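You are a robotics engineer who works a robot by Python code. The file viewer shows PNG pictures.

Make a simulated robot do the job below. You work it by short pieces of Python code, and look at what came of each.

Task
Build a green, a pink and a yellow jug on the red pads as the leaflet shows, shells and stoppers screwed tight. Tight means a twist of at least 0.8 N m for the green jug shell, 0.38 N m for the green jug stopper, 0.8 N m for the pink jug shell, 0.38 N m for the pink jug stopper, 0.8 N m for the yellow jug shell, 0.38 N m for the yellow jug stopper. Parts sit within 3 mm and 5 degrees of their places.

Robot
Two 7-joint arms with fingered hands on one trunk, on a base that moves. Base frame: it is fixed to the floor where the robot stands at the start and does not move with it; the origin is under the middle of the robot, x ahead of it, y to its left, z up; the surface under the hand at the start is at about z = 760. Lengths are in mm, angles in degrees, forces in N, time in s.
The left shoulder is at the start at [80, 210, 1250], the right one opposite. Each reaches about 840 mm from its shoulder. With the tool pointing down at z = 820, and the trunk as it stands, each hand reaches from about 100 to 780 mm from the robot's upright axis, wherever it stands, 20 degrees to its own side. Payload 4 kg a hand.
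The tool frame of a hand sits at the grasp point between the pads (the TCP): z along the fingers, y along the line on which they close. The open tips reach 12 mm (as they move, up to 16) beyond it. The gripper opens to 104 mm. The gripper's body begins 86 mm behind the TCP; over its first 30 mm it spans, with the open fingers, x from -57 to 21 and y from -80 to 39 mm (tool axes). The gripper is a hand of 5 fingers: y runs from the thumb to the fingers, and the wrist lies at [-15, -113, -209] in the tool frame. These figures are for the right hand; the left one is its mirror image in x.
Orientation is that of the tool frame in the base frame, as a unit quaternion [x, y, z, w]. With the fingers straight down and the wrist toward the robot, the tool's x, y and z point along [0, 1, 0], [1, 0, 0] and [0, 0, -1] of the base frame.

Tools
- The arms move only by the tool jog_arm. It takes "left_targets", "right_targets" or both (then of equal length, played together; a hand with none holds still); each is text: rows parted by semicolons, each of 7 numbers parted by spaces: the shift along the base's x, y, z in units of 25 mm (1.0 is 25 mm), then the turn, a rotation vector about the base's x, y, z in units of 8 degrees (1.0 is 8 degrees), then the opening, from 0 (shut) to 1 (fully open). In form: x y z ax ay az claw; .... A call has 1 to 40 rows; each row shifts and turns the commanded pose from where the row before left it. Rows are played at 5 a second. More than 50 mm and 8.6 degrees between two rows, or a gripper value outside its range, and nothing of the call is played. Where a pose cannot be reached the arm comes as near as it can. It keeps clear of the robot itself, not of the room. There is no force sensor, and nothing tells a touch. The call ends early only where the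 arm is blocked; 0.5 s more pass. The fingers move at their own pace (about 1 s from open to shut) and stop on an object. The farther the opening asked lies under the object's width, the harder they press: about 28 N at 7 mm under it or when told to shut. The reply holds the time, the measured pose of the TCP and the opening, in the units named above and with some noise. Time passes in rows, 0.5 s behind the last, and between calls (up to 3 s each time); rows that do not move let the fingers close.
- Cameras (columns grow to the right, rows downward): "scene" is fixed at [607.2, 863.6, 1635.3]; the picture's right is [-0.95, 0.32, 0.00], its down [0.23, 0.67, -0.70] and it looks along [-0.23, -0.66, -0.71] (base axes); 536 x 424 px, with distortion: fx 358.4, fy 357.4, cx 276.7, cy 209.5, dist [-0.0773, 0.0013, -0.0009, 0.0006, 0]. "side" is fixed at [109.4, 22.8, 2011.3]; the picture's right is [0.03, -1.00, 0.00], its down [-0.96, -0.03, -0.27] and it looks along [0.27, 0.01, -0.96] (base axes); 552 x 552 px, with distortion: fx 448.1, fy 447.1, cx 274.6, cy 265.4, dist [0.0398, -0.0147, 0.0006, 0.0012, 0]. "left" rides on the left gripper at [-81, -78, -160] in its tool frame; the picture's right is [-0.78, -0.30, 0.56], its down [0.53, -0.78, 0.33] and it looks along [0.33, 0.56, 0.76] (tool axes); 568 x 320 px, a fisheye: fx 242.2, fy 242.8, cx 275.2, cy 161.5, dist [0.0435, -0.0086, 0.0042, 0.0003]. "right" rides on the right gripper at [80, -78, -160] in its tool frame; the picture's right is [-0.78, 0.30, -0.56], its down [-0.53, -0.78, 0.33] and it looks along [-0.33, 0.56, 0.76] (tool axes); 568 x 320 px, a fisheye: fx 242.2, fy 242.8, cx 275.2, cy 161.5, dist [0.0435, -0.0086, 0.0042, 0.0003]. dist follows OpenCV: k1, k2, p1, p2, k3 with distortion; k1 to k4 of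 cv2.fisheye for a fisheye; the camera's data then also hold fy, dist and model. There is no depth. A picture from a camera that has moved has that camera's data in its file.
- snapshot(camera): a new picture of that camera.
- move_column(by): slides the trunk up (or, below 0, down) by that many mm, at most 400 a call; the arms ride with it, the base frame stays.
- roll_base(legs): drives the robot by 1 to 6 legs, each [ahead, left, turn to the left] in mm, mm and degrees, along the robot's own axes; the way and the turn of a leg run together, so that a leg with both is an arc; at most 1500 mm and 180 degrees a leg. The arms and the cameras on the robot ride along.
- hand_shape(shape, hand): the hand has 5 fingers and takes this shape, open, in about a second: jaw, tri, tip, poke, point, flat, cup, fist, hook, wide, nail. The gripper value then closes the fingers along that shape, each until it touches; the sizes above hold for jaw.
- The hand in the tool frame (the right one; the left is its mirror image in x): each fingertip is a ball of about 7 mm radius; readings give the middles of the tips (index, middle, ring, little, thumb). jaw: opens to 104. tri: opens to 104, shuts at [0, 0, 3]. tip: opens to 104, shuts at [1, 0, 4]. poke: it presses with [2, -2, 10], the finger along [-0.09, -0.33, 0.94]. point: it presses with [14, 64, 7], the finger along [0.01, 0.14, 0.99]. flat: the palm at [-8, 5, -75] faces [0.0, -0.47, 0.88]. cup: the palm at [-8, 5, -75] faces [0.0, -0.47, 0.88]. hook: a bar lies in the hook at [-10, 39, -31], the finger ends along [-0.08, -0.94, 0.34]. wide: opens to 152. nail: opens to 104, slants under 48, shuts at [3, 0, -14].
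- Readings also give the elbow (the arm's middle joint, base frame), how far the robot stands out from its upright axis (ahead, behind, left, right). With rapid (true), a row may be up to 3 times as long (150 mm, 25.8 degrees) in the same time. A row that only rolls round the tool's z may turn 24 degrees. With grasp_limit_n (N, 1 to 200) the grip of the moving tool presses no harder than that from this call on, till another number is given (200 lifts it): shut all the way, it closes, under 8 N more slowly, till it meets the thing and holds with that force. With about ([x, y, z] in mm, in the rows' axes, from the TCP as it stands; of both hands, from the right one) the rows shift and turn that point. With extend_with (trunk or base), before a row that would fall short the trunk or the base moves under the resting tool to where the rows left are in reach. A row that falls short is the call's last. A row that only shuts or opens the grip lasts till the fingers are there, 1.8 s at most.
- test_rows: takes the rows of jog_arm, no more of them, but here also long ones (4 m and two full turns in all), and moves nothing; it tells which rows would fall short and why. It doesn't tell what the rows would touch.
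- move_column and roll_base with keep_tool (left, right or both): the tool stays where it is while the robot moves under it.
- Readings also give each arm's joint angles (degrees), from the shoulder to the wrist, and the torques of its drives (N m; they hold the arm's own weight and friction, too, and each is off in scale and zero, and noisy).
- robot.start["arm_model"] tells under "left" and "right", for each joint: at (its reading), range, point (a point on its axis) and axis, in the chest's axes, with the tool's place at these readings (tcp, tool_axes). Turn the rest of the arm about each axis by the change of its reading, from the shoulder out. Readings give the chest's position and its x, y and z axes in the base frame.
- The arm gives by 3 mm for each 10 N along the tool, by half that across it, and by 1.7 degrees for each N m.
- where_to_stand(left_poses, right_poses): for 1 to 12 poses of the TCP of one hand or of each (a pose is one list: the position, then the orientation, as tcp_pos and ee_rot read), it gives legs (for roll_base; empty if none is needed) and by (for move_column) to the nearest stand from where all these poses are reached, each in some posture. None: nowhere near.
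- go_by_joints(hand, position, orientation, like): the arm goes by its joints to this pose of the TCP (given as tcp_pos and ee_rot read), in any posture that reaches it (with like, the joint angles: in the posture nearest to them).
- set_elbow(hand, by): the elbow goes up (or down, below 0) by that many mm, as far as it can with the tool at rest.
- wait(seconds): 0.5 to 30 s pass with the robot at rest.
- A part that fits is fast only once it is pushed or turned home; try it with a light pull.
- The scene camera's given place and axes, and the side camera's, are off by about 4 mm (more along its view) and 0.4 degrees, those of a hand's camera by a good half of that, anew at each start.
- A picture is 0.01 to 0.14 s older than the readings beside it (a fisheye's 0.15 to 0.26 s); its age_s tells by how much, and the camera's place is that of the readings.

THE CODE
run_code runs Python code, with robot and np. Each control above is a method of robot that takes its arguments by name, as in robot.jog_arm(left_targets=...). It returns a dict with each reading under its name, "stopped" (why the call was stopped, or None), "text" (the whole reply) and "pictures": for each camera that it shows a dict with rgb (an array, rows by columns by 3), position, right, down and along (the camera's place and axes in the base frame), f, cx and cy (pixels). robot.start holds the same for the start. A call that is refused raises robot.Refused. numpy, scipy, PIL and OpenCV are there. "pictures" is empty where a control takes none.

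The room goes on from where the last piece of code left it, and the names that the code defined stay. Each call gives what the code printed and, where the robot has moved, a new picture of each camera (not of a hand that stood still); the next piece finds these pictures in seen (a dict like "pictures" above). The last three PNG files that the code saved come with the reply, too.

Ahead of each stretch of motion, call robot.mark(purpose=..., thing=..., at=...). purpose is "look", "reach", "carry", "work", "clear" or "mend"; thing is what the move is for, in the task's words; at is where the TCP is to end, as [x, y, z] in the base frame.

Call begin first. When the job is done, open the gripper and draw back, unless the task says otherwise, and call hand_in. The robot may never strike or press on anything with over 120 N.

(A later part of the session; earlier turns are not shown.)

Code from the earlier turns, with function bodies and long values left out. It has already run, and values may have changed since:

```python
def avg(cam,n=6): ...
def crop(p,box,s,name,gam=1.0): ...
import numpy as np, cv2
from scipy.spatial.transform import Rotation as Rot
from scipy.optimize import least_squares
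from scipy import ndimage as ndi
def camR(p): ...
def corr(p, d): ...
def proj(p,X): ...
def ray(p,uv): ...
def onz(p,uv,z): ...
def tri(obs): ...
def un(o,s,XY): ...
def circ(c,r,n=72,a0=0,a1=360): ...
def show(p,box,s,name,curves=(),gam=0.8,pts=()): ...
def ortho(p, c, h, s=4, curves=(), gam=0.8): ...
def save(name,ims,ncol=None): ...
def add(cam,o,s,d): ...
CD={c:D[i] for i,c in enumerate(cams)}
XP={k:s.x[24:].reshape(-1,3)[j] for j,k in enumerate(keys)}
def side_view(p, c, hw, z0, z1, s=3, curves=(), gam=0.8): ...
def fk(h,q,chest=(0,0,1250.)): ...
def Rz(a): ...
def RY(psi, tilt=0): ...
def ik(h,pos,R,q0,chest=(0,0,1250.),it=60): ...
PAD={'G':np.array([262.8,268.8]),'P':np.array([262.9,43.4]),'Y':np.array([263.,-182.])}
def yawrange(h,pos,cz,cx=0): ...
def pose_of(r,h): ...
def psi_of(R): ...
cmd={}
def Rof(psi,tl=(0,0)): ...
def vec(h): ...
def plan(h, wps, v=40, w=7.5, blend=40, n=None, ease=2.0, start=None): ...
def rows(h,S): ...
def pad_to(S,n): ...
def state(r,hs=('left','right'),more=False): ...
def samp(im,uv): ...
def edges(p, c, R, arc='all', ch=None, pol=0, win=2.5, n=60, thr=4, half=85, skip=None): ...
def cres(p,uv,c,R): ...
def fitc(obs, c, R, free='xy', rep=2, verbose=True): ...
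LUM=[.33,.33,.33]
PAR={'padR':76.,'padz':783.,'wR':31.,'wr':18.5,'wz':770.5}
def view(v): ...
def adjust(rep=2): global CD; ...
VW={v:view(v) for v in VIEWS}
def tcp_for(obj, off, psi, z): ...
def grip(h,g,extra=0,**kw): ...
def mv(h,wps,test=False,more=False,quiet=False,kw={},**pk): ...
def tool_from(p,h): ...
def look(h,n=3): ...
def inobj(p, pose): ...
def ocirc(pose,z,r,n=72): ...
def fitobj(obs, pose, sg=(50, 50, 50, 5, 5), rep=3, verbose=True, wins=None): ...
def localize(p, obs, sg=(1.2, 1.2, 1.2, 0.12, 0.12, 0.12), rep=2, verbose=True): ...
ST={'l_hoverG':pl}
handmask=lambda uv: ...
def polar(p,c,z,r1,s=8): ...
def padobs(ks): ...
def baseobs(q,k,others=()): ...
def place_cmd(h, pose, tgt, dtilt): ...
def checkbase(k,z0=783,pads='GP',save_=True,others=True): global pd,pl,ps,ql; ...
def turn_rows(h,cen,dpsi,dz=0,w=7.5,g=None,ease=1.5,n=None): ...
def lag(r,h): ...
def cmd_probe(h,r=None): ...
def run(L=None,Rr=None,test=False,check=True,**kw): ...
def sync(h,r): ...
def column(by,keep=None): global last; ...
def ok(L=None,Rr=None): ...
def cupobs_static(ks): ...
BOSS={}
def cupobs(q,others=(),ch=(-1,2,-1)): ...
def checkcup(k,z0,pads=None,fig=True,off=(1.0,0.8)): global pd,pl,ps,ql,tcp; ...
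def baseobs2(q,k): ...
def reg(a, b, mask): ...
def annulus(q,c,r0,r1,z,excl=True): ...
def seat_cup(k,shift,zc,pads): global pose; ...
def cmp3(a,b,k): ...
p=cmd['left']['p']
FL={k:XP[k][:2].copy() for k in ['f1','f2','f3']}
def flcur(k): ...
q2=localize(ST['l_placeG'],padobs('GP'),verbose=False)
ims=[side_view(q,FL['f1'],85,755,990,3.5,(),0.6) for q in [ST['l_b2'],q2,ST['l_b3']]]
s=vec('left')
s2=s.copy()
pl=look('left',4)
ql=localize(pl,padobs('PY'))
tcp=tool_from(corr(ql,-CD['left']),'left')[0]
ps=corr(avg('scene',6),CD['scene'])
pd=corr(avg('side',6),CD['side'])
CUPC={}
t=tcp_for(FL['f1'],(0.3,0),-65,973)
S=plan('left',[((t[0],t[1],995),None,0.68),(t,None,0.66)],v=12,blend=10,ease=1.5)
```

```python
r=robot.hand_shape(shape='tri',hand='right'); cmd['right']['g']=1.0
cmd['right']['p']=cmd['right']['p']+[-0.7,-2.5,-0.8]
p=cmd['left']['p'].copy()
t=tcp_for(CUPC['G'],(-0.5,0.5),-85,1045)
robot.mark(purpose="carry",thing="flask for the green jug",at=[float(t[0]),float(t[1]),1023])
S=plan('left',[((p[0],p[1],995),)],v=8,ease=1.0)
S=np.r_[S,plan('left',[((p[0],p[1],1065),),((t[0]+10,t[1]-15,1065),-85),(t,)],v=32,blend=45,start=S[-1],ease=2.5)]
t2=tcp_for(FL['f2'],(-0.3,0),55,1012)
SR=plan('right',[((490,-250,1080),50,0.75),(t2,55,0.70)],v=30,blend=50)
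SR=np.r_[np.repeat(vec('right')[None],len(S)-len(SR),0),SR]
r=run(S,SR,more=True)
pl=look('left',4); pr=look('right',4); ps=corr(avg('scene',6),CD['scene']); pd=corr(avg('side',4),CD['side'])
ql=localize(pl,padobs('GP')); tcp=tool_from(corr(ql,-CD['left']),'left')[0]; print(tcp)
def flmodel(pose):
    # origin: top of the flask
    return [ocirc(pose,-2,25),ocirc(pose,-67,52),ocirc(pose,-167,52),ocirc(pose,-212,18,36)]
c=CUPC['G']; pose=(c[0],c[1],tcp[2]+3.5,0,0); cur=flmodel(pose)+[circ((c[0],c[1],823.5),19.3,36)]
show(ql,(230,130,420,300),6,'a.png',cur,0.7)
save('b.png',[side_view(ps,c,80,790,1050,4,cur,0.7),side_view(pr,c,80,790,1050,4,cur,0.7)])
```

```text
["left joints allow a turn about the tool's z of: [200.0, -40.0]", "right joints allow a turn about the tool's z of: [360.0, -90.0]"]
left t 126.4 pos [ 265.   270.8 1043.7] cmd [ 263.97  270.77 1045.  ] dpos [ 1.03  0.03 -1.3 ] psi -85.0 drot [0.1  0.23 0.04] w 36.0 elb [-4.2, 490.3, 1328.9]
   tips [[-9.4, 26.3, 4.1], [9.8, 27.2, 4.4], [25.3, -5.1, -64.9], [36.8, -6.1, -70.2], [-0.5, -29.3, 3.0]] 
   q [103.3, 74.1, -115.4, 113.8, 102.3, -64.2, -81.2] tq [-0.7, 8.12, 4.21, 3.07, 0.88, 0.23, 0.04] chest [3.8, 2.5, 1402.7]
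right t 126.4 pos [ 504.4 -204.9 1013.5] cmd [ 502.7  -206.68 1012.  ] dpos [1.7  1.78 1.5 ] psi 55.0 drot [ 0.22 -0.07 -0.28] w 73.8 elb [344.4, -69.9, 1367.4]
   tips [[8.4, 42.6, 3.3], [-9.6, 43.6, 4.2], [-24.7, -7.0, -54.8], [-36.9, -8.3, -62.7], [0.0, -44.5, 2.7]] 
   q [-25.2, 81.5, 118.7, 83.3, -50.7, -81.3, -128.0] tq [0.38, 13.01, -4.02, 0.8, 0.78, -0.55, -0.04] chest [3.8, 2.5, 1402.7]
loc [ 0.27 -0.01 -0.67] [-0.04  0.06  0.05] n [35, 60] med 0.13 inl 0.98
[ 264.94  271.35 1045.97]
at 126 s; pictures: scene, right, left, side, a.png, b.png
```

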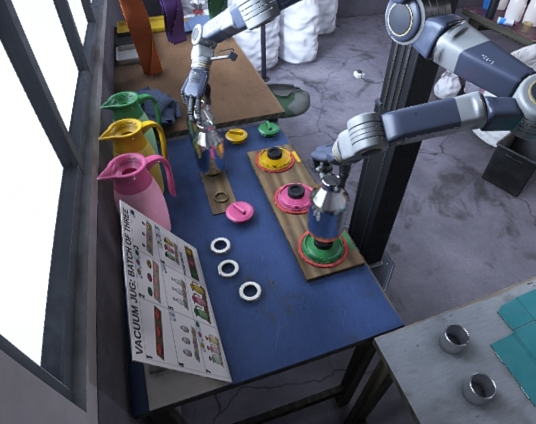

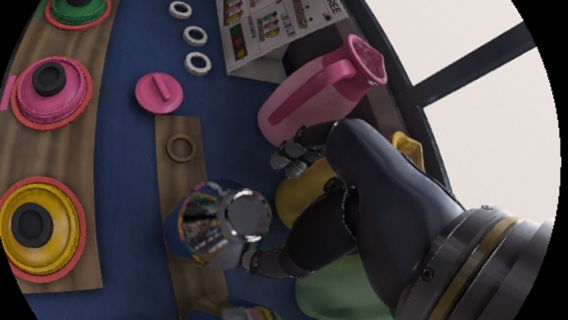

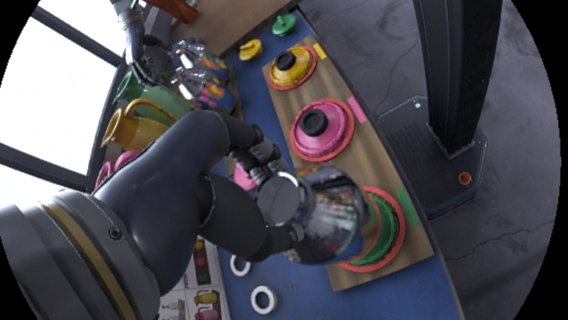

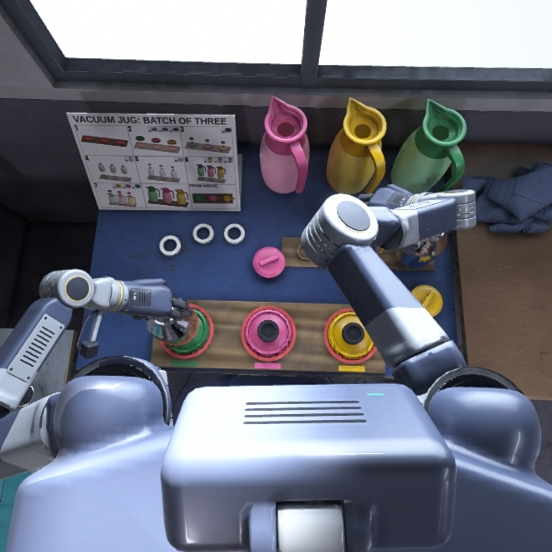

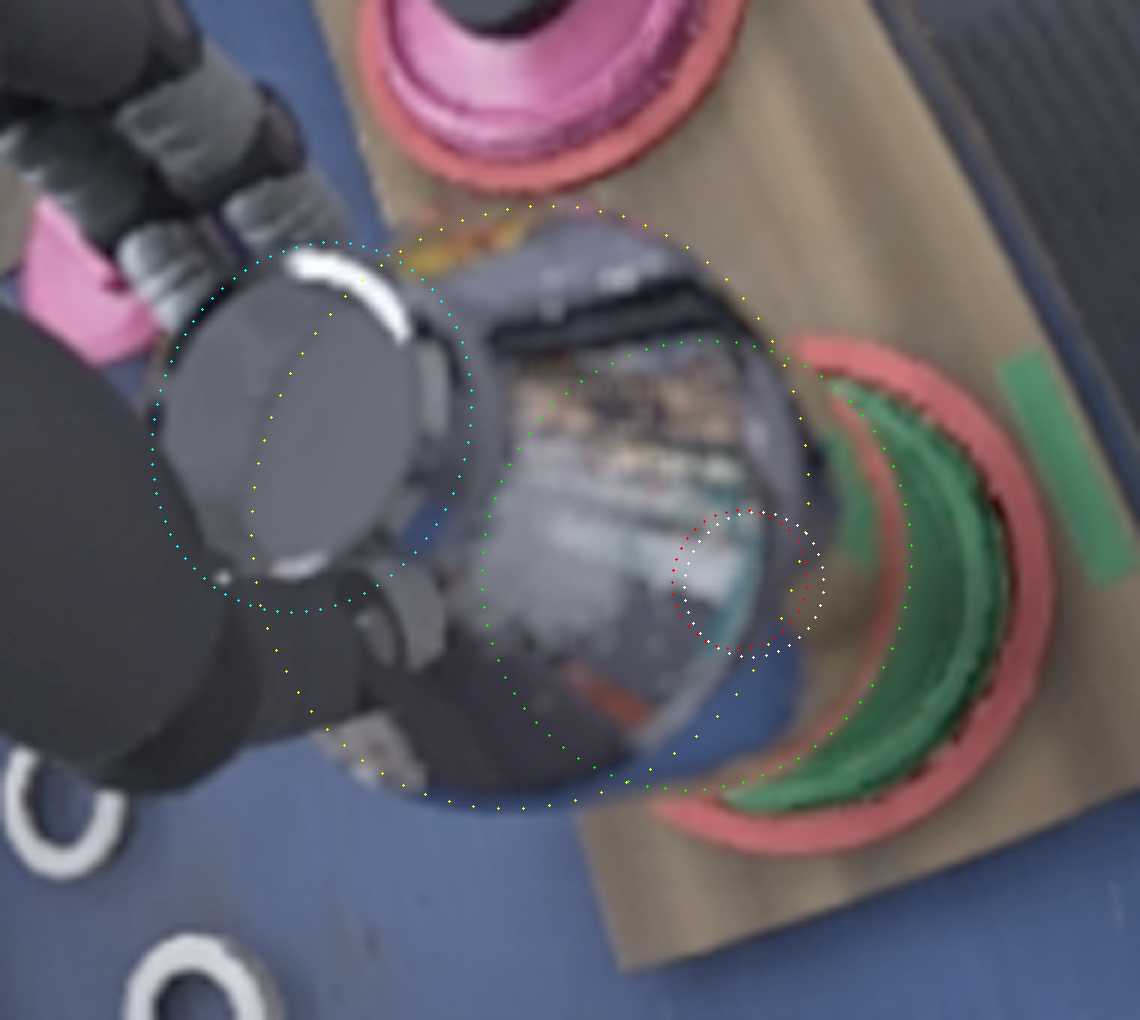

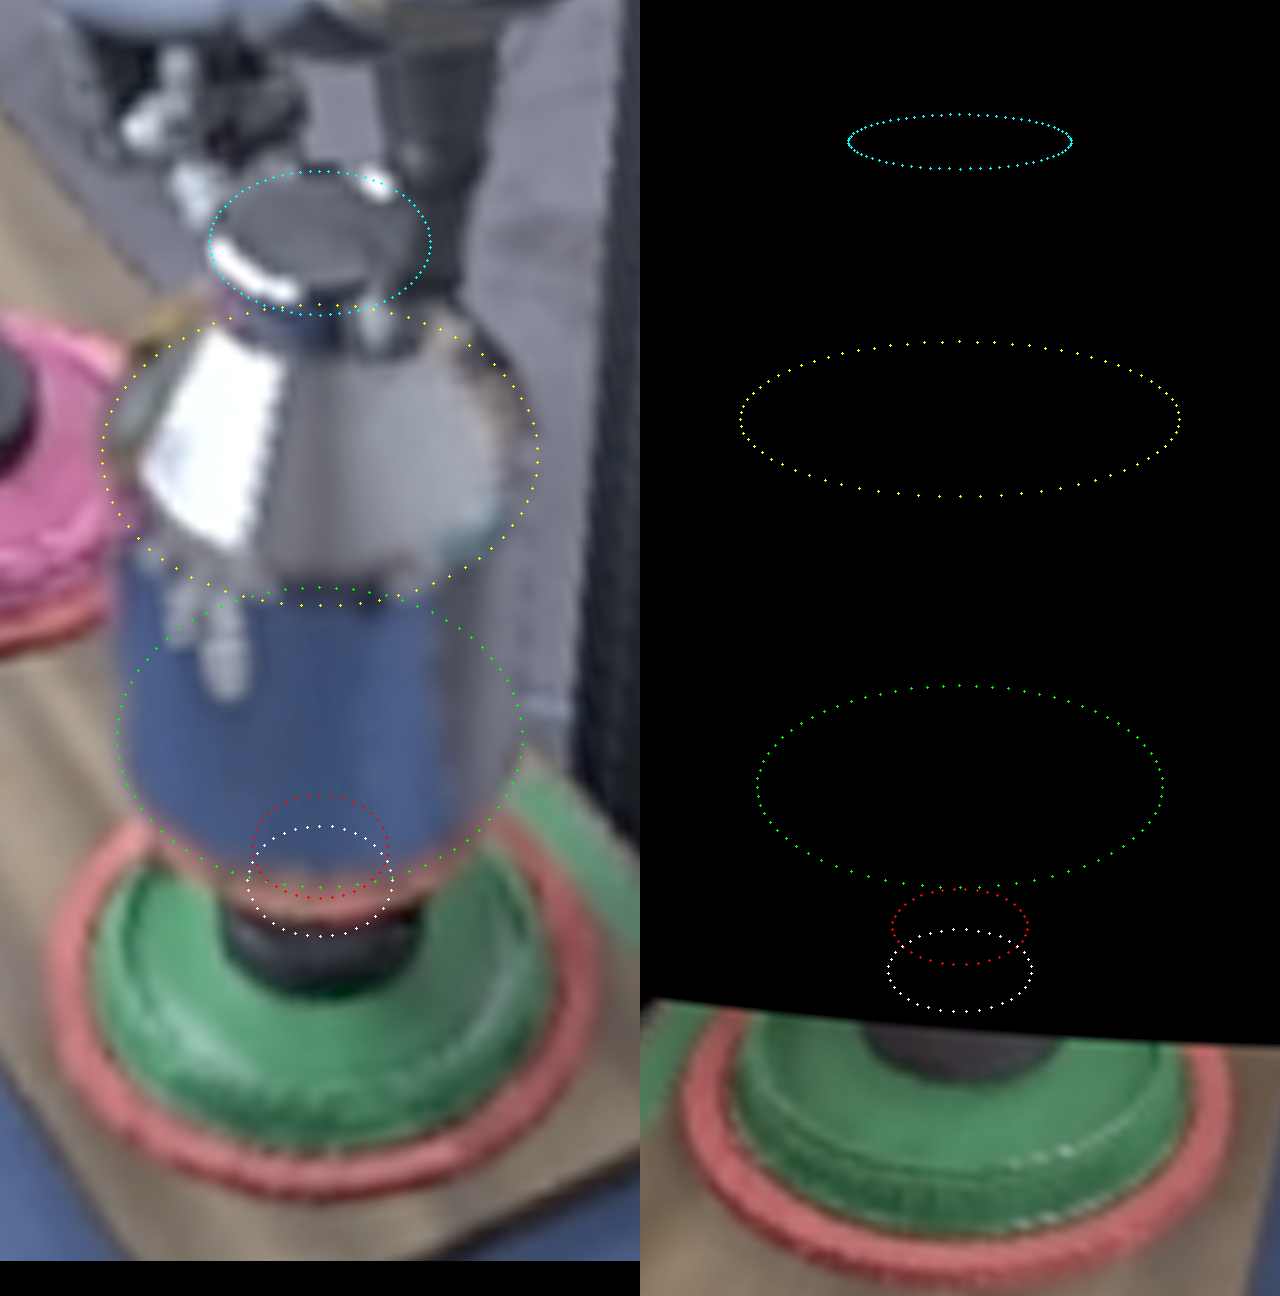

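```python
lib4=r'''
def silh(p,pose,prof,step=2.0):
    # outline points of a body of revolution; prof: (z,r) from top to bottom in the object's frame
    q=inobj(p,pose); C=q['position']; prof=np.asarray(prof,float)
    s=np.r_[0,np.cumsum(np.hypot(*np.diff(prof,axis=0).T))]; u=np.arange(0,s[-1],.25)
    z=ndi.gaussian_filter1d(np.interp(u,s,prof[:,0]),4,mode='nearest'); r=ndi.gaussian_filter1d(np.interp(u,s,prof[:,1]),4,mode='nearest')
    dz=np.gradient(z); dr=np.gradient(r); nr=-dz; nz=dr; n=np.hypot(nr,nz)+1e-12; nr/=n; nz/=n
    D=np.hypot(C[0],C[1]); a0=np.arctan2(C[1],C[0]); cs=(nr*r-nz*(C[2]-z))/(nr*D+1e-9)
    out=[];nn=[]
    for sg in(1,-1):
        last=None
        for i in range(len(u)-1):
            if abs(cs[i])>1 and abs(cs[i+1])>1: continue
            a1,a2=np.arccos(np.clip(cs[i:i+2],-1,1)); m=max(1,int(abs(a2-a1)*r[i]/1.0))
            for a in np.linspace(a1,a2,m,endpoint=False):
                a=a0+sg*a; X=np.array([r[i]*np.cos(a),r[i]*np.sin(a),z[i]])
                if last is None or np.linalg.norm(X-last)>step:
                    out.append(X); nn.append([nr[i]*np.cos(a),nr[i]*np.sin(a),nz[i]]); last=X
    X=np.array(out); N=np.array(nn)
    # drop points that lie before or behind the body itself
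    zz=prof[::-1,0]; rr=prof[::-1,1]; d=X+N*.8-C; d/=np.linalg.norm(d,axis=1)[:,None]; t=np.arange(-300,300,2.)
    Y=(X+N*.8)[:,None,:]+t[None,:,None]*d[:,None,:]
    ins=(np.hypot(Y[...,0],Y[...,1])<np.interp(Y[...,2],zz,rr,left=-1,right=-1)).any(1)
    return X[~ins],N[~ins]
def toworld(pose,X): return X@Rot.from_rotvec(np.radians([pose[3],pose[4],0])).as_matrix().T+np.asarray(pose[:3])
def siledges(p,pose,X,N,win,thr=5,ch=None,pol=0):
    im=p['f32']; q=inobj(p,pose); u=proj(q,X); nn=proj(q,X+N*.5)-u; nn/=np.linalg.norm(nn,axis=1)[:,None]; tt=np.c_[-nn[:,1],nn[:,0]]
    s=np.arange(-win-.5,win+.51,.125); G=u[:,None,:]+s[None,:,None]*nn[:,None,:]
    V=sum(samp(im,G+k*tt[:,None,:]) for k in(-.8,0,.8))/3
    if ch is None: g=np.linalg.norm(V[:,8:]-V[:,:-8],axis=-1)/1.7
    else: v=V@np.array(ch,float); g=(v[:,8:]-v[:,:-8])*pol
    sm=s[4:-4]; k=g.argmax(1); H,W=im.shape[:2]
    ok=(k>0)&(k<len(sm)-1)&(g.max(1)>thr)&(u[:,0]>3)&(u[:,0]<W-4)&(u[:,1]>3)&(u[:,1]<H-4)&(V.max(-1).min(1)>4)
    return ok,u+sm[k][:,None]*nn,nn,sm[k]
def fitsil(obs,pose,prof,sg=(5,5,2,2,2),wins=(3,2,1.5),circs=(),verbose=True,step=3):
    # obs: (picture, keep(X,uv)->mask or None, kw)
    p0=np.array(pose,float); pose=p0.copy(); sg=np.array(sg,float)
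    for win in wins:
        M=[]
        for p,keep,kw in obs:
            X,N=silh(p,pose,prof,step); ok,uv,nn,_=siledges(p,pose,X,N,win,**kw)
            if keep: ok&=keep(X,uv)
            M.append((p,X[ok],uv[ok],nn[ok]))
        E=[edges(inobj(p,pose),(0,0,z),r,**dict(kw,win=win)) for p,z,r,kw in circs]
        def fe(v): return np.concatenate([((proj(inobj(p,v),X)-uv)*nn).sum(1) for p,X,uv,nn in M if len(X)]+[cres(inobj(p,v),uv,np.array([0,0,z]),r) for (p,z,r,kw),uv in zip(circs,E) if len(uv)])
        def f(v):
            o=fe(v)/.4; return np.r_[np.sign(o)*np.sqrt(np.log1p(o*o))*.5,(v-p0)/sg]
        s=least_squares(f,pose); pose=s.x
    r=fe(pose); sd=np.sqrt(np.diag(np.linalg.inv(s.jac.T@s.jac)))
    if verbose: print('pose',pose,'sd',sd,'n',[len(m[1]) for m in M],[len(e) for e in E],'med %.2f'%np.median(np.abs(r)),'inl %.2f'%np.mean(np.abs(r)<.7))
    return pose,M
'''
open('lib4.py','w').write(lib4); exec(lib4)
# flask, origin at its lower tip
th=np.radians(np.linspace(0,62,12))
FP=[(212,0),(212,22),(210.5,23.7),(195,23.7),(193,25),(152,49),(147,51.5),(141,52.5)]+[(47-38*np.sin(a),14.5+38*np.cos(a)) for a in th]+[(9,18),(0,17),(0,0)]
q2=localize(ST['l_placeG'],padobs('GP'),verbose=False); qpre=localize(ST['l_prefl'],padobs('PY'),verbose=False); qh=localize(ST['l_hf1'],padobs('PY'),verbose=False)
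p0=(*FL['f1'],765,0,0)
ims=[side_view(q,FL['f1'],70,755,990,4,[toworld(p0,silh(q,p0,FP)[0])],0.6) for q in [ST['l_b2'],q2,ST['l_b3']]]
save('a.png',ims)
ims=[side_view(q,FL['f1'],70,755,990,4,[toworld(p0,silh(q,p0,FP)[0])],0.6) for q in [qpre,qh,VW['scene1']]]
save('b.png',ims)
qr=localize(pr,padobs('PY')); show(qr,(150,110,215,185),14,'c.png',[circ((*FL['f1'],775),25),circ((*FL['f1'],775),19),circ((*FL['f1'],764.6),19)],0.6)
```

```text
loc [-0.98 -0.48 -0.32] [-0.06 -0.02 -0.04] n [58, 44] med 0.14 inl 0.93
at 126 s; pictures: a.png, b.png, c.png
```

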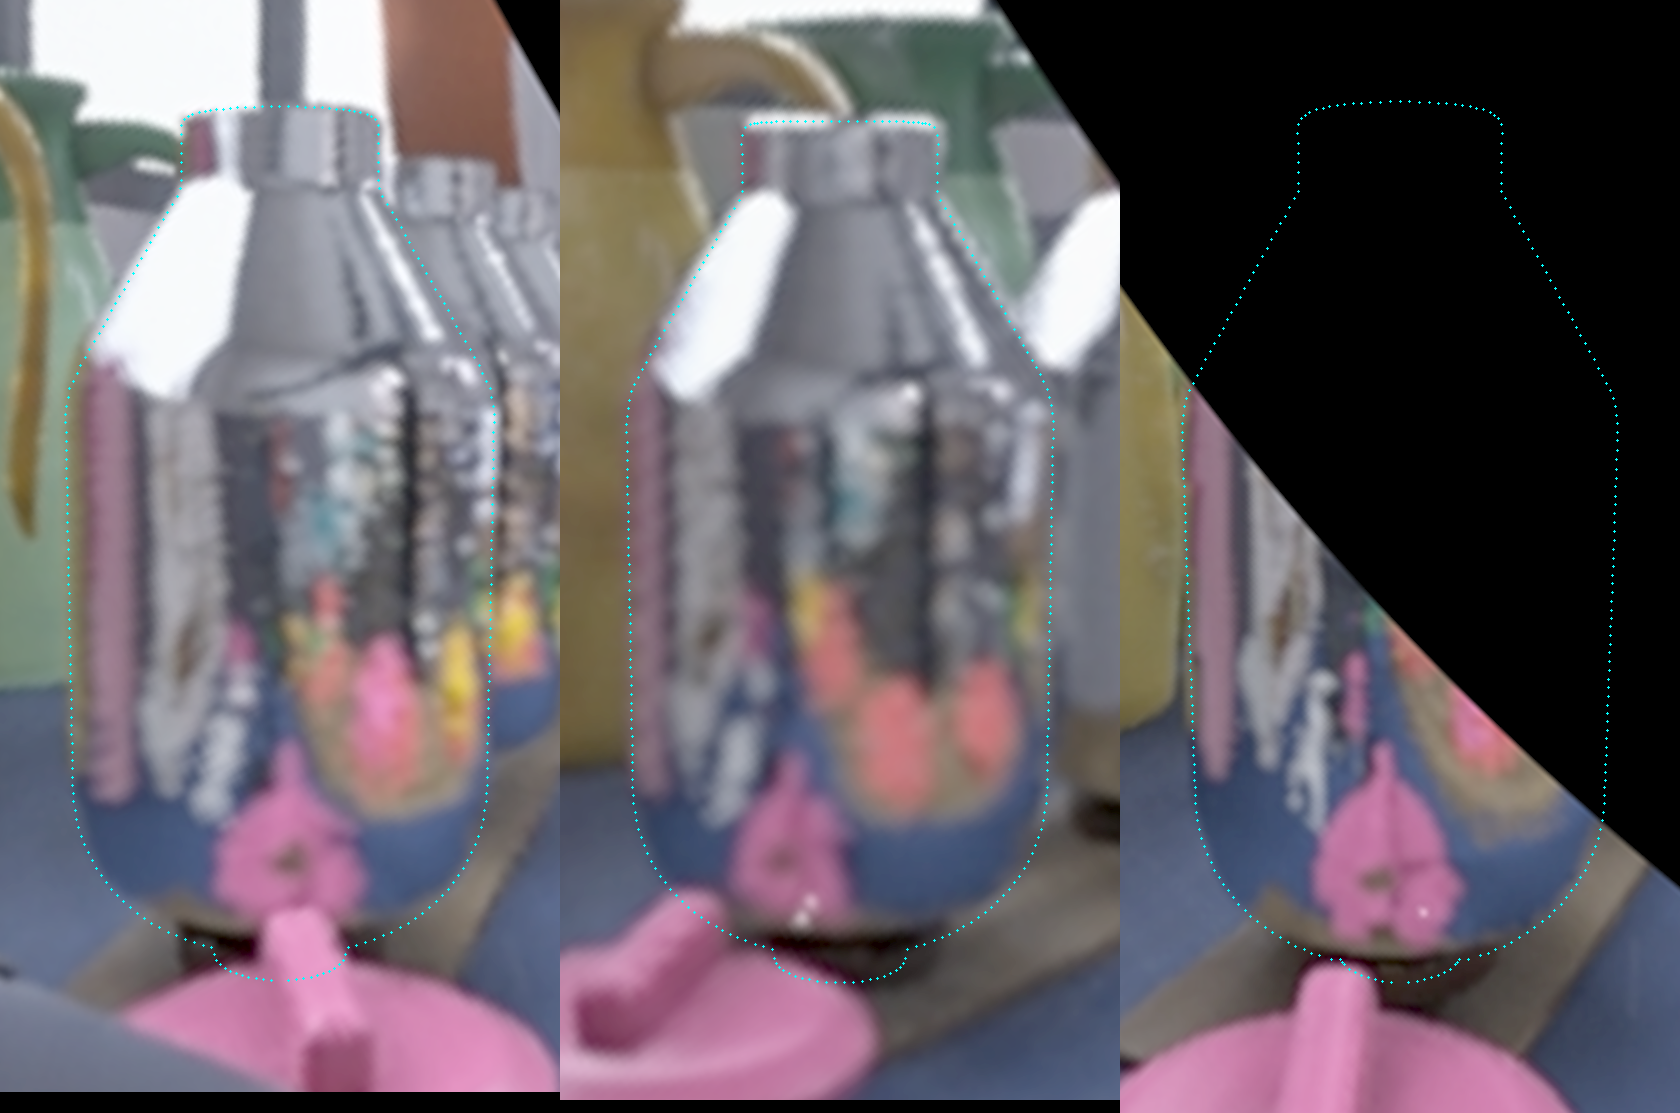

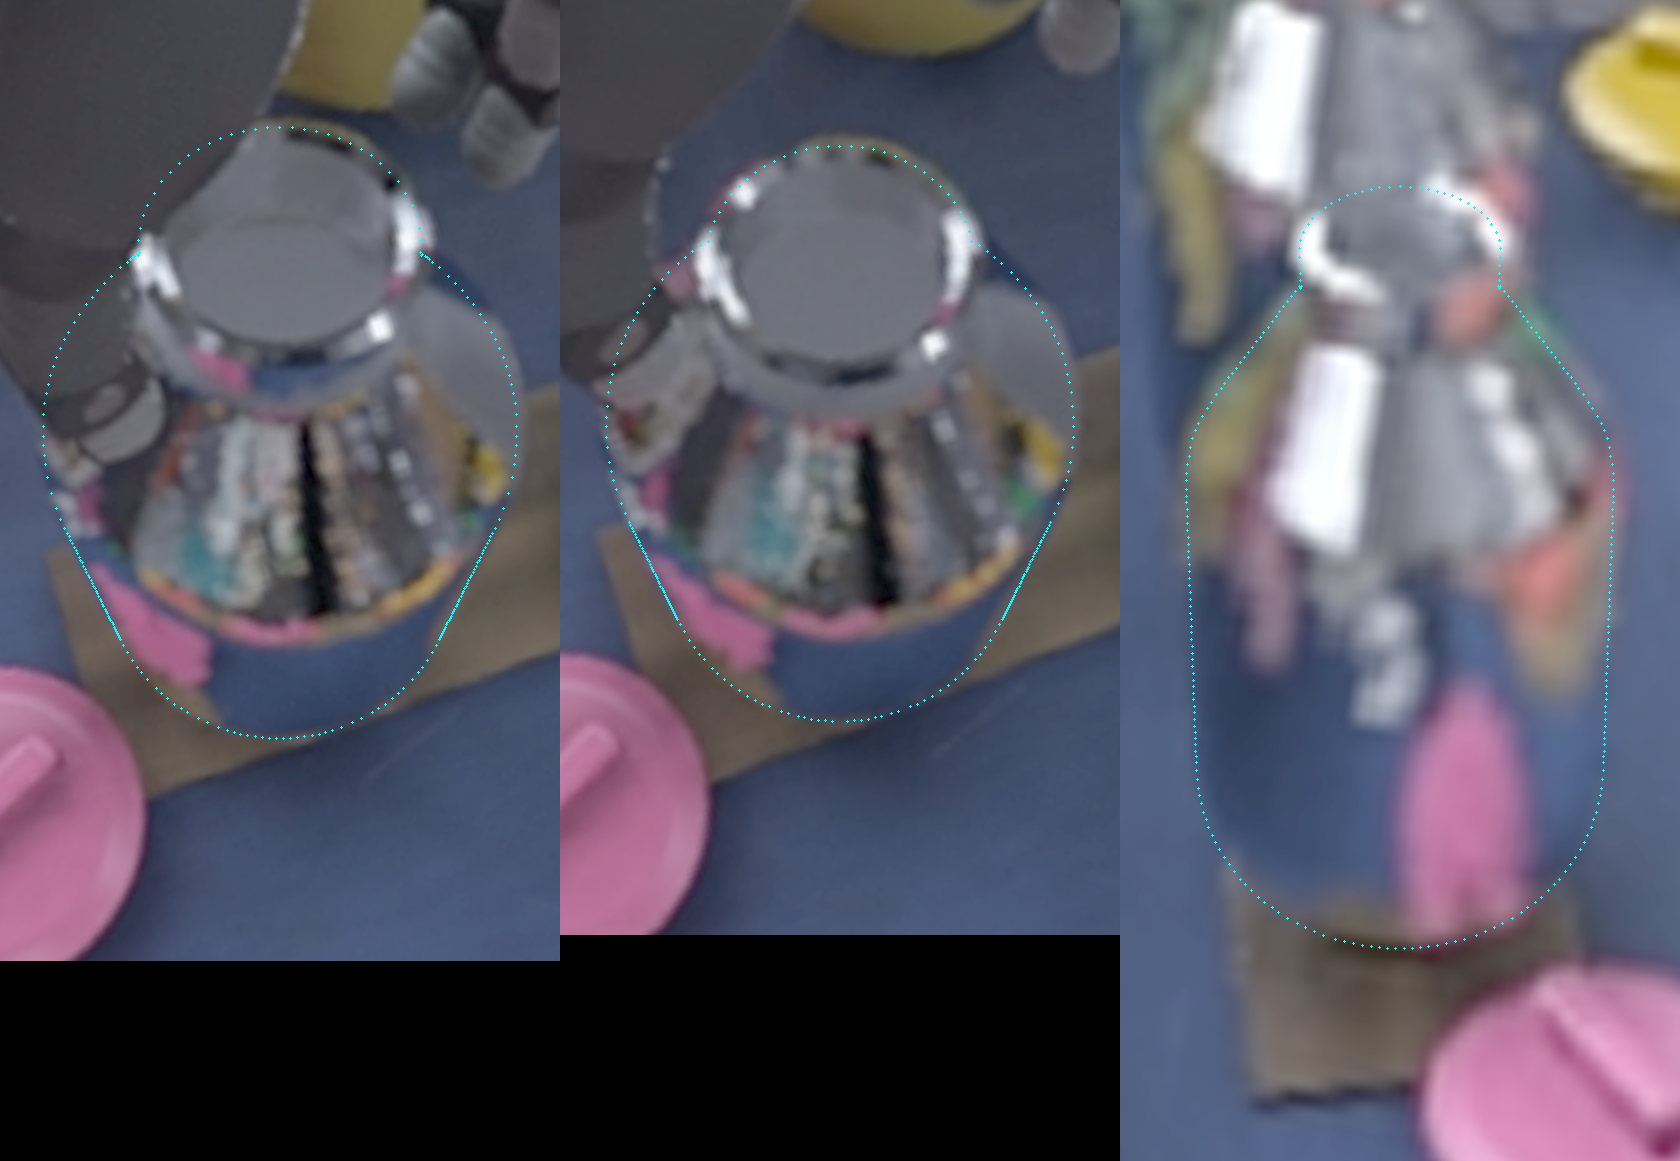

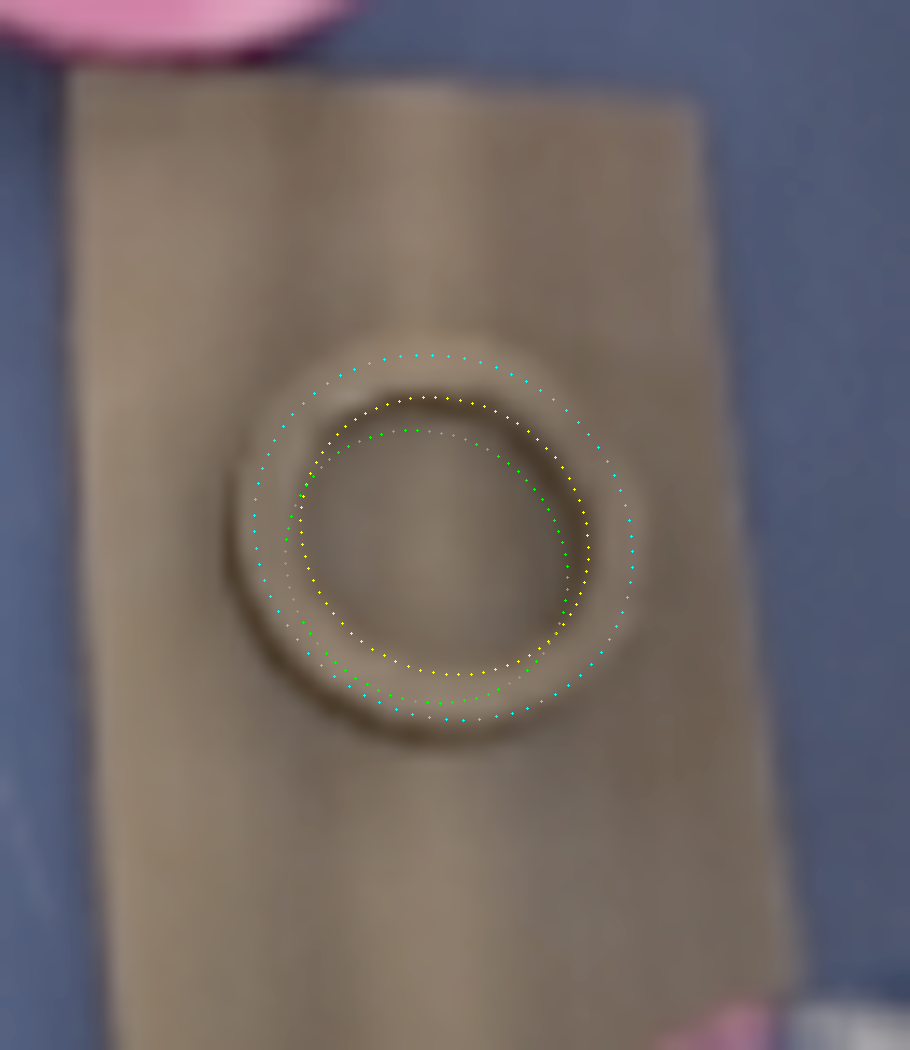

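```python
FP=[(213.5,0),(213.5,22),(212,24),(196,24),(194,25.3),(154,49.3),(149,52),(143,53)]+[(48-38*np.sin(a),15+38*np.cos(a)) for a in th]+[(10,18),(0,17),(0,0)]
def nohandL(X,uv): 
    x,y=uv.T; return ~((x<262)|((x<308)&(y>222)&(y<256))|((x<292)&(y<178)))
def nohandR(X,uv): return nohandL(X,np.c_[550.4-uv[:,0],uv[:,1]])
low=lambda X,uv:X[:,2]<190
print('static check'); fitsil([(qpre,nohandL,{}),(qh,nohandL,{}),(VW['scene1'],None,{}),(ST['l_b2'],None,{}),(q2,None,{})],(*FL['f1'],765,0,0),FP,sg=(5,5,1,2,2))
z0=tcp[2]-(973.3-765)
pose,M=fitsil([(ql,nohandL,{}),(ps,low,{}),(pd,lambda X,uv:X[:,1]<0,{})],(*CUPC['G'][:2],z0,0,0),FP,sg=(5,5,1.5,2,2))
print('rel',pose[:2]-CUPC['G'][:2],'top',toworld(pose,np.array([0,0,213.5]))-tcp)
save('a.png',[show(ql,(230,140,410,300),5,None,[toworld(pose,silh(ql,pose,FP)[0])],0.7,pts=M[0][2]),side_view(ps,pose,70,800,1050,3,[toworld(pose,silh(ps,pose,FP)[0])],0.7),side_view(pd,pose,80,800,1050,3.5,[toworld(pose,silh(pd,pose,FP)[0])],0.7)])
```

```text
static check
pose [502.43 -58.92 765.42  -0.5   -0.1 ] sd [0.3  0.39 0.22 0.17 0.14] n [90, 100, 146, 141, 137] [] med 0.41 inl 0.75
pose [265.28 270.76 838.8    0.34  -0.2 ] sd [0.44 0.41 0.57 0.23 0.28] n [95, 124, 63] [] med 0.32 inl 0.72
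rel [1.76 0.53] top [-0.41 -1.86  6.33]
at 126 s; pictures: none, as the robot has not moved
```

```python
def checkflask(h,k,pads,below=207.3,fig=True):
    global ql,ps,pd,tcp
    pl=look(h,4); ps=corr(avg('scene',5),CD['scene']); pd=corr(avg('side',4),CD['side'])
    ql=localize(pl,padobs(pads)); tcp=tool_from(corr(ql,-CD[h]),h)[0]; print('tcp',tcp,'d',tcp-cmd[h]['p'])
    pose,M=fitsil([(ql,nohandL if h=='left' else nohandR,{}),(ps,low,{})]+([(pd,lambda X,uv:X[:,1]<0,{})] if k=='G' else []),(tcp[0],tcp[1],tcp[2]-below,0,0),FP,sg=(5,5,1.5,2,2),wins=(4,3,2,1.5))
    print('rel',pose[:2]-CUPC[k][:2],'top',toworld(pose,np.array([0,0,213.5]))-tcp)
    box=(230,140,410,300) if h=='left' else (140,140,320,300)
    if fig: save('a.png',[show(ql,box,5,None,[toworld(pose,silh(ql,pose,FP)[0])],0.7),side_view(ps,pose,70,780,1050,3,[toworld(pose,silh(ps,pose,FP)[0])],0.7)])
    return pose
p=cmd['left']['p']; t=p+[-1.6,-0.5,0]
r=mv('left',[((t[0],t[1],1036),),((t[0],t[1],1018.3),)],v=3.5,blend=2,more=True)
pose=checkflask('left','G','GP')
```

```text
["left joints allow a turn about the tool's z of: [200.0, -40.0]"]
left t 128.6 pos [ 263.2  267.6 1022.7] cmd [ 262.37  270.27 1018.3 ] dpos [ 0.83 -2.67  4.4 ] psi -85.0 drot [0.11 0.12 0.04] w 35.6 elb [7.3, 489.8, 1331.7]
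   tips [[-9.4, 26.3, 4.1], [7.8, 25.4, 3.9], [25.0, -4.1, -65.1], [36.8, -6.1, -70.2], [-0.4, -28.9, 3.5]] 
   q [101.6, 74.4, -120.7, 111.4, 102.4, -58.8, -83.8] tq [-0.94, 7.94, 3.05, 2.17, 0.36, 0.08, -0.04] chest [3.0, 1.7, 1401.7]
loc [ 1.07  0.02 -0.97] [-0.05  0.05  0.12] n [35, 60] med 0.14 inl 0.98
tcp [ 263.42  268.28 1021.76] d [ 1.05 -1.99  3.46]
pose [263.94 268.34 814.99   0.36  -0.64] sd [0.41 0.39 0.52 0.21 0.25] n [108, 125, 66] [] med 0.38 inl 0.76
rel [ 0.42 -1.89] top [-1.88 -1.28  6.71]
at 129 s; pictures: scene, left, side, a.png
```

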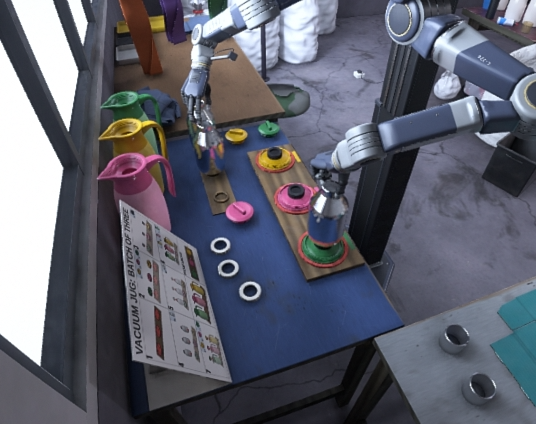

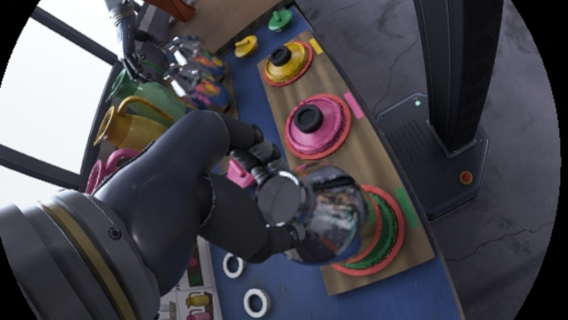

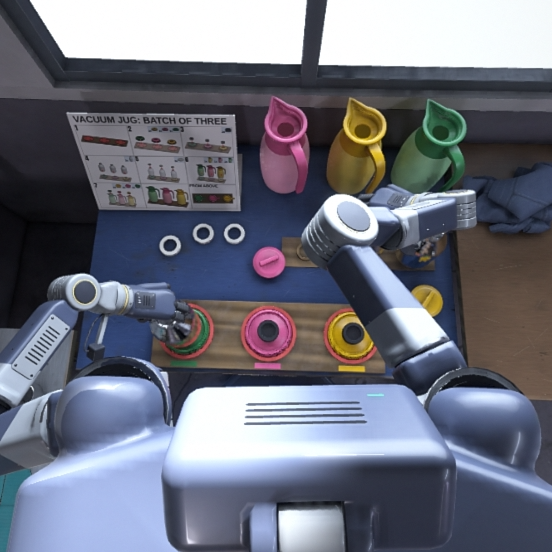

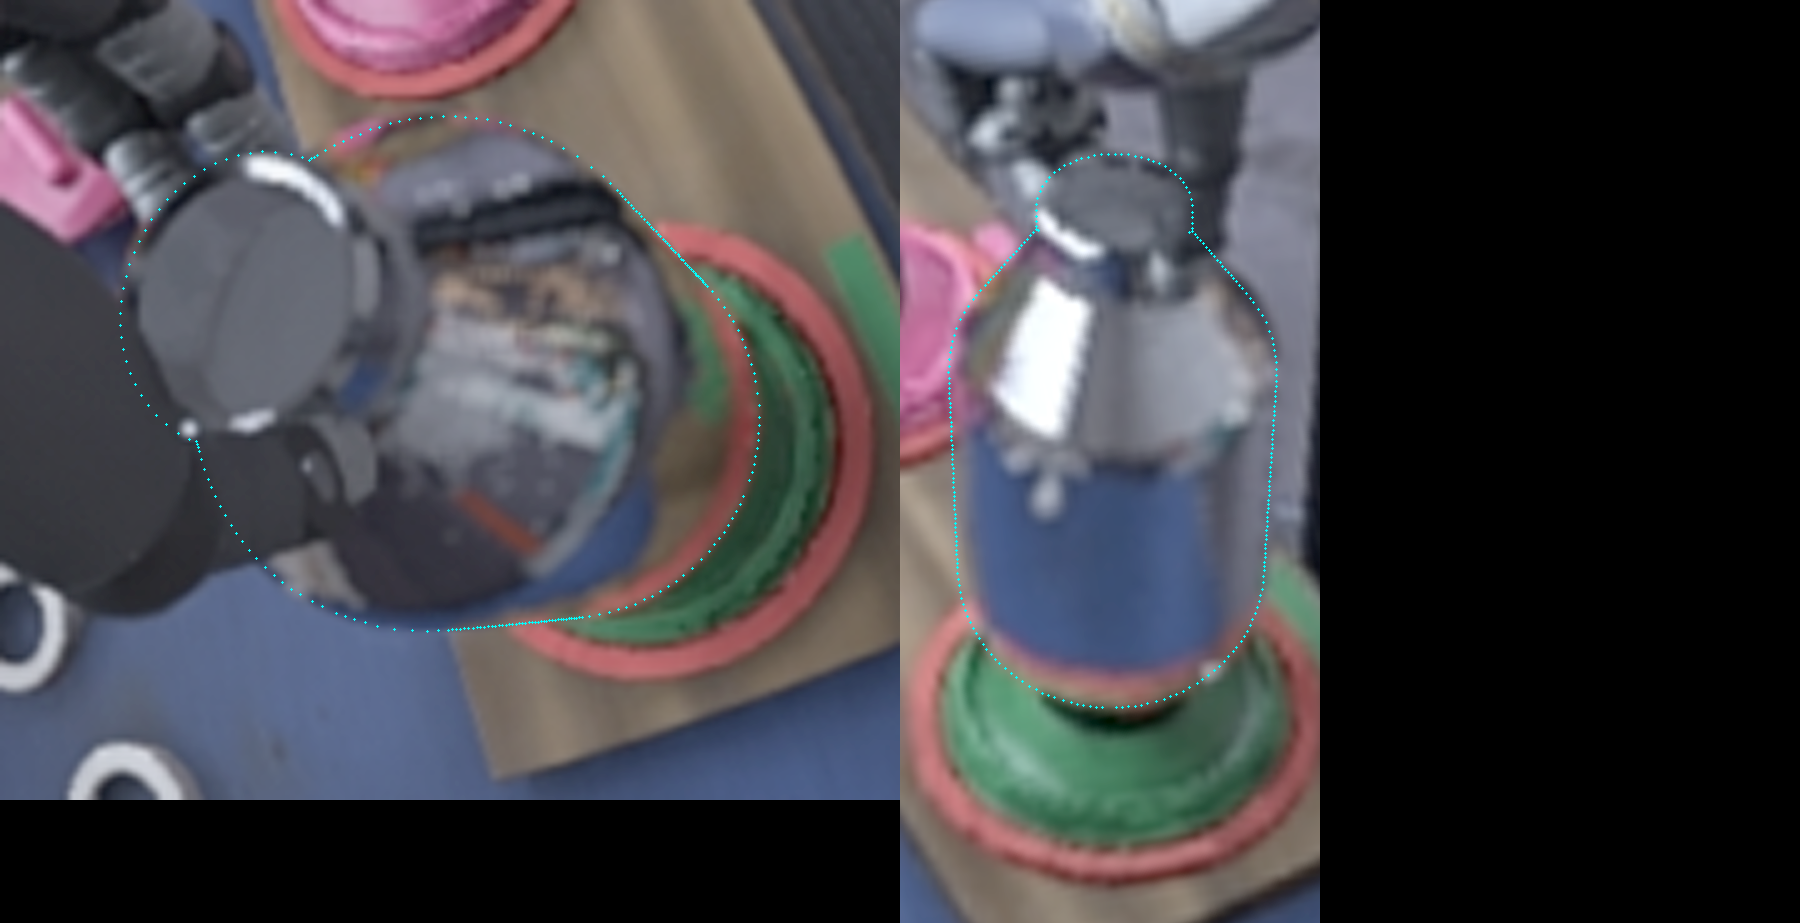

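```python
pr=look('right',4); qr=localize(pr,padobs('PY')); tr=tool_from(corr(qr,-CD['right']),'right')[0]; print('right tcp',tr,tr-cmd['right']['p'])
pf,M=fitsil([(qr,nohandR,{}),(VW['right1'],None,{}),(ST['side2'],None,{}),(ST['l_hf1'],None,{})],(*FL['f2'],765,0,0),FP,sg=(5,5,1,1,1)); print('f2 neck',toworld(pf,np.array([0,0,205.])))
robot.mark(purpose="clear",thing="flask for the green jug",at=[263,270,1080])
s=vec('left'); s[:3]+=[0.8,1.5,2.5]; s2=s.copy(); s2[4]=0.68
r=run(np.array([s,s2]),more=True)
```

```text
loc [-0.82 -0.52 -0.35] [-0.06 -0.01 -0.03] n [58, 44] med 0.14 inl 0.93
right tcp [ 503.66 -205.81 1011.58] [ 0.96  0.88 -0.42]
pose [ 503.54 -206.73  766.71   -0.34   -0.34] sd [0.3  0.37 0.3  0.17 0.14] n [80, 138, 102, 135] [] med 0.35 inl 0.79
f2 neck [ 502.33 -205.52  971.7 ]
["left joints allow a turn about the tool's z of: [200.0, -40.0]"]
left t 130.2 pos [ 264.3  271.6 1021.2] cmd [ 263.17  271.77 1020.8 ] dpos [ 1.13 -0.17  0.4 ] psi -85.0 drot [0.1  0.23 0.04] w 71.7 elb [7.3, 489.8, 1331.7]
   tips [[-9.3, 41.7, 3.2], [7.6, 43.4, 4.4], [25.7, -6.0, -57.6], [35.5, -8.2, -63.5], [0.1, -44.0, 2.1]] 
   q [101.5, 74.4, -120.4, 111.0, 102.6, -59.1, -84.1] tq [-0.08, 8.76, 4.24, 3.25, 0.75, 0.05, -0.06] chest [3.4, 2.0, 1401.5]
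at 130 s; pictures: scene, left, side
```

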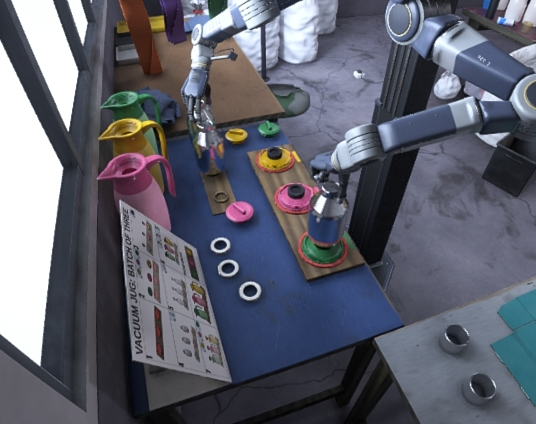

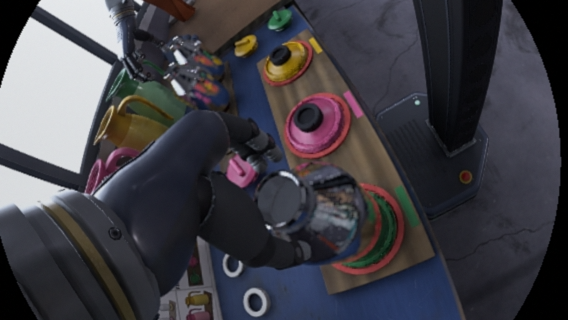

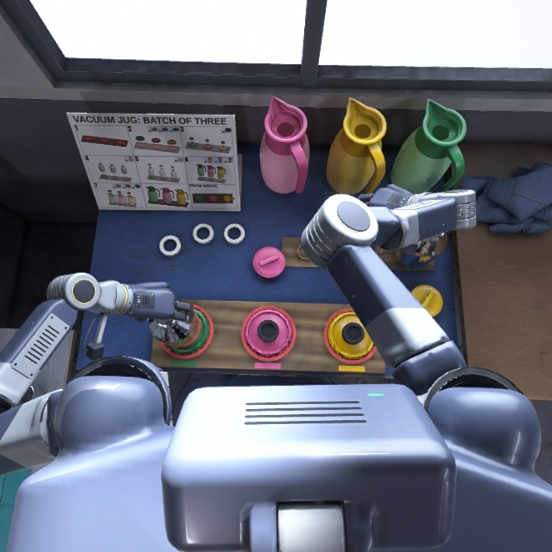

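```python
pl=look('left',4); ql=localize(pl,padobs('GP')); ps=corr(avg('scene',5),CD['scene']); pd=corr(avg('side',4),CD['side'])
pf,M=fitsil([(ql,nohandL,{}),(ps,low,{}),(pd,lambda X,uv:X[:,1]<0,{})],(*CUPC['G'][:2],815,0,0),FP,sg=(5,5,1.5,2,2)); FT={'G':toworld(pf,np.array([0,0,213.5]))}; print('G top',FT['G'])
RING={k:np.array([PAR[k+'x'],PAR[k+'y']]) for k in ['w1','w2','w3']}
cmd['right']['p']=cmd['right']['p']+[1.0,0.9,0]
p=cmd['left']['p'].copy()
t=tcp_for(RING['w1'],(0,0.5),-30,900)
t2=tcp_for((502.5,-206.3),(1,1),55,974)
robot.mark(purpose="reach",thing="flask for the pink jug",at=t2.tolist())
S=plan('left',[((p[0],p[1],1075),),((470,340,1050),-45,0.75),(t,-30,0.78)],v=40,blend=35)
SR=plan('right',[((t2[0],t2[1],995),None,0.68),(t2,None,0.66)],v=8,blend=10,ease=1.5)
SR=np.r_[np.repeat(vec('right')[None],len(S)-len(SR),0),SR]
r=run(S,SR,more=True)
pr=look('right',3); qr=localize(pr,padobs('PY')); tr=tool_from(corr(qr,-CD['right']),'right')[0]; print('right tcp',tr,tr-cmd['right']['p'])
pf,M=fitsil([(qr,nohandR,{})],(503,-206.7,766,0,0),FP,sg=(5,5,.5,.5,.5)); print('neck in tool',RY(55).T@(toworld(pf,np.array([0,0,205.]))-tr))
```

```text
loc [ 0.43 -0.66 -0.02] [-0. -0.  0.] n [35, 60] med 0.13 inl 0.99
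pose [263.8  268.64 815.19   0.    -0.32] sd [0.41 0.43 0.58 0.25 0.27] n [105, 121, 57] [] med 0.38 inl 0.72
G top [ 262.6   268.62 1028.69]
["left joints allow a turn about the tool's z of: [70.0, 0.0]", "right joints allow a turn about the tool's z of: [360.0, -100.0]"]
left t 133.4 pos [508.9 335.4 899.2] cmd [509.78 338.98 900.  ] dpos [-0.88 -3.58 -0.8 ] psi -30.0 drot [-0.07  0.36 -0.25] w 80.9 elb [160.1, 463.8, 1261.0]
   tips [[-9.2, 47.9, 3.5], [6.9, 46.5, 4.1], [25.2, -6.7, -56.1], [35.6, -7.7, -62.1], [0.1, -48.1, 2.8]] 
   q [68.1, 60.2, -112.5, 64.6, 98.3, -27.4, -44.2] tq [-0.46, 12.47, 4.64, 2.42, 0.21, 0.72, 0.04] chest [3.6, 1.9, 1401.0]
right t 133.4 pos [ 501.  -206.4  973.8] cmd [ 502.75 -207.69  974.  ] dpos [-1.75  1.29 -0.2 ] psi 55.0 drot [ 0.22 -0.07 -0.28] w 70.3 elb [343.8, -74.4, 1343.8]
   tips [[8.5, 40.0, 4.3], [-8.9, 41.8, 4.0], [-25.5, -6.8, -56.2], [-35.3, -7.8, -61.8], [0.6, -42.8, 2.5]] 
   q [-23.4, 77.2, 121.6, 79.3, -48.1, -78.2, -130.2] tq [0.61, 13.42, -3.49, 0.96, 0.73, -0.57, -0.02] chest [3.6, 1.9, 1401.0]
loc [-0.61 -0.47 -1.14] [-0.08  0.01 -0.08] n [57, 39] med 0.13 inl 0.91
right tcp [ 500.63 -207.99  973.61] [-2.11 -0.3  -0.39]
pose [ 502.68 -205.54  766.05    0.18    0.02] sd [0.54 0.62 0.48 0.29 0.33] n [69] [] med 0.38 inl 0.71
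neck in tool [-0.71  2.68  2.56]
at 133 s; pictures: scene, right, left, side
```

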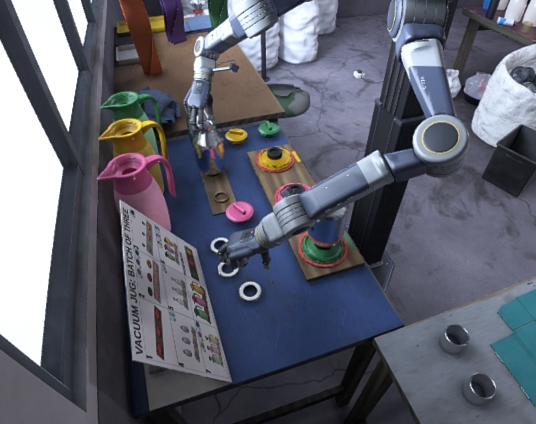

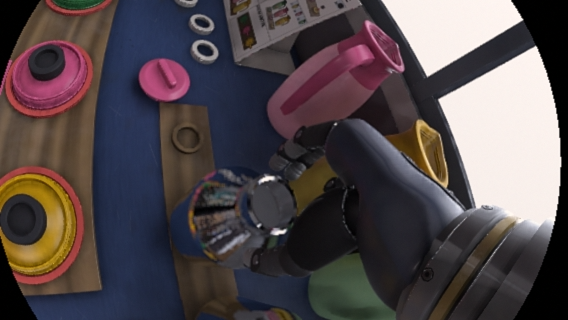

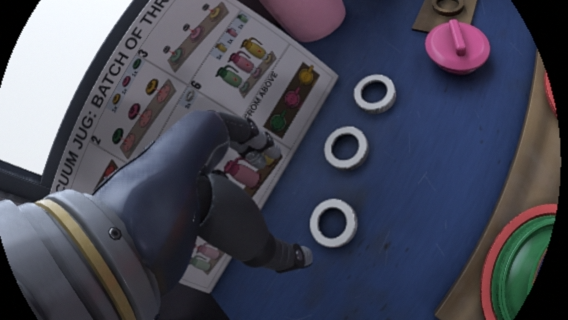

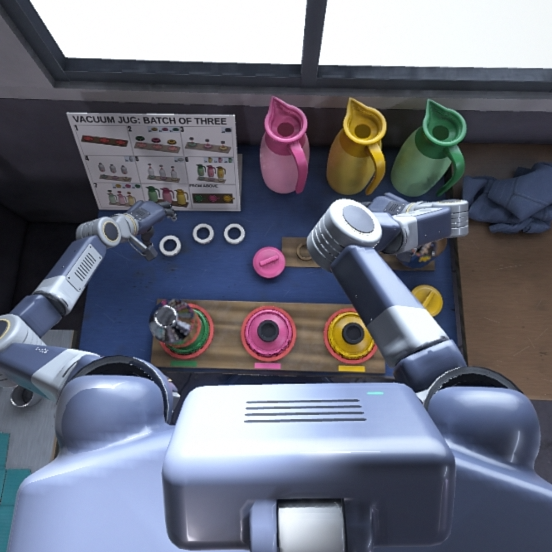

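```python
s=vec('right'); s[:2]+=[2,0.4]; s[4]=0.58; s2=s.copy(); s2[4]=0.25
r=run(None,np.array([s,s2]),more=True)
p=cmd['right']['p'].copy()
def flask_path(k,pe,z=1068):
    t=tcp_for(CUPC[k],(1,1),pe,1044)
    S=plan('right',[((p[0],p[1],995),)],v=8,ease=1.0)
    return np.r_[S,plan('right',[((p[0],p[1],z),),((t[0]+10,t[1]-10,z),pe),(t,)],v=32,blend=45,start=S[-1],ease=2.5)],t
for pe in (55,70,85):
    S,t=flask_path('P',pe); print(pe,end=' '); run(None,np.r_[S,plan('right',[((t[0],t[1],1018),)],start=S[-1])],test=True)
```

```text
["right joints allow a turn about the tool's z of: [360.0, -100.0]"]
right t 134.9 pos [ 504.3 -207.7  976. ] cmd [ 504.75 -207.29  974.  ] dpos [-0.45 -0.41  2.  ] psi 55.0 drot [ 0.22 -0.07 -0.28] w 34.6 elb [346.7, -77.7, 1344.5]
   tips [[9.4, 27.0, 4.0], [-9.5, 24.6, 3.8], [-24.9, -6.4, -61.1], [-35.8, -6.8, -66.0], [0.0, -29.3, 3.5]] 
   q [-23.3, 77.2, 121.5, 78.8, -48.1, -78.1, -129.8] tq [0.36, 13.78, -4.0, 1.04, 0.69, -0.65, 0.01] chest [3.8, 1.8, 1401.0]
55 22 rows: every row is in reach
70 22 rows: every row is in reach
85 22 rows: every row is in reach
at 135 s; pictures: scene, right, side
```

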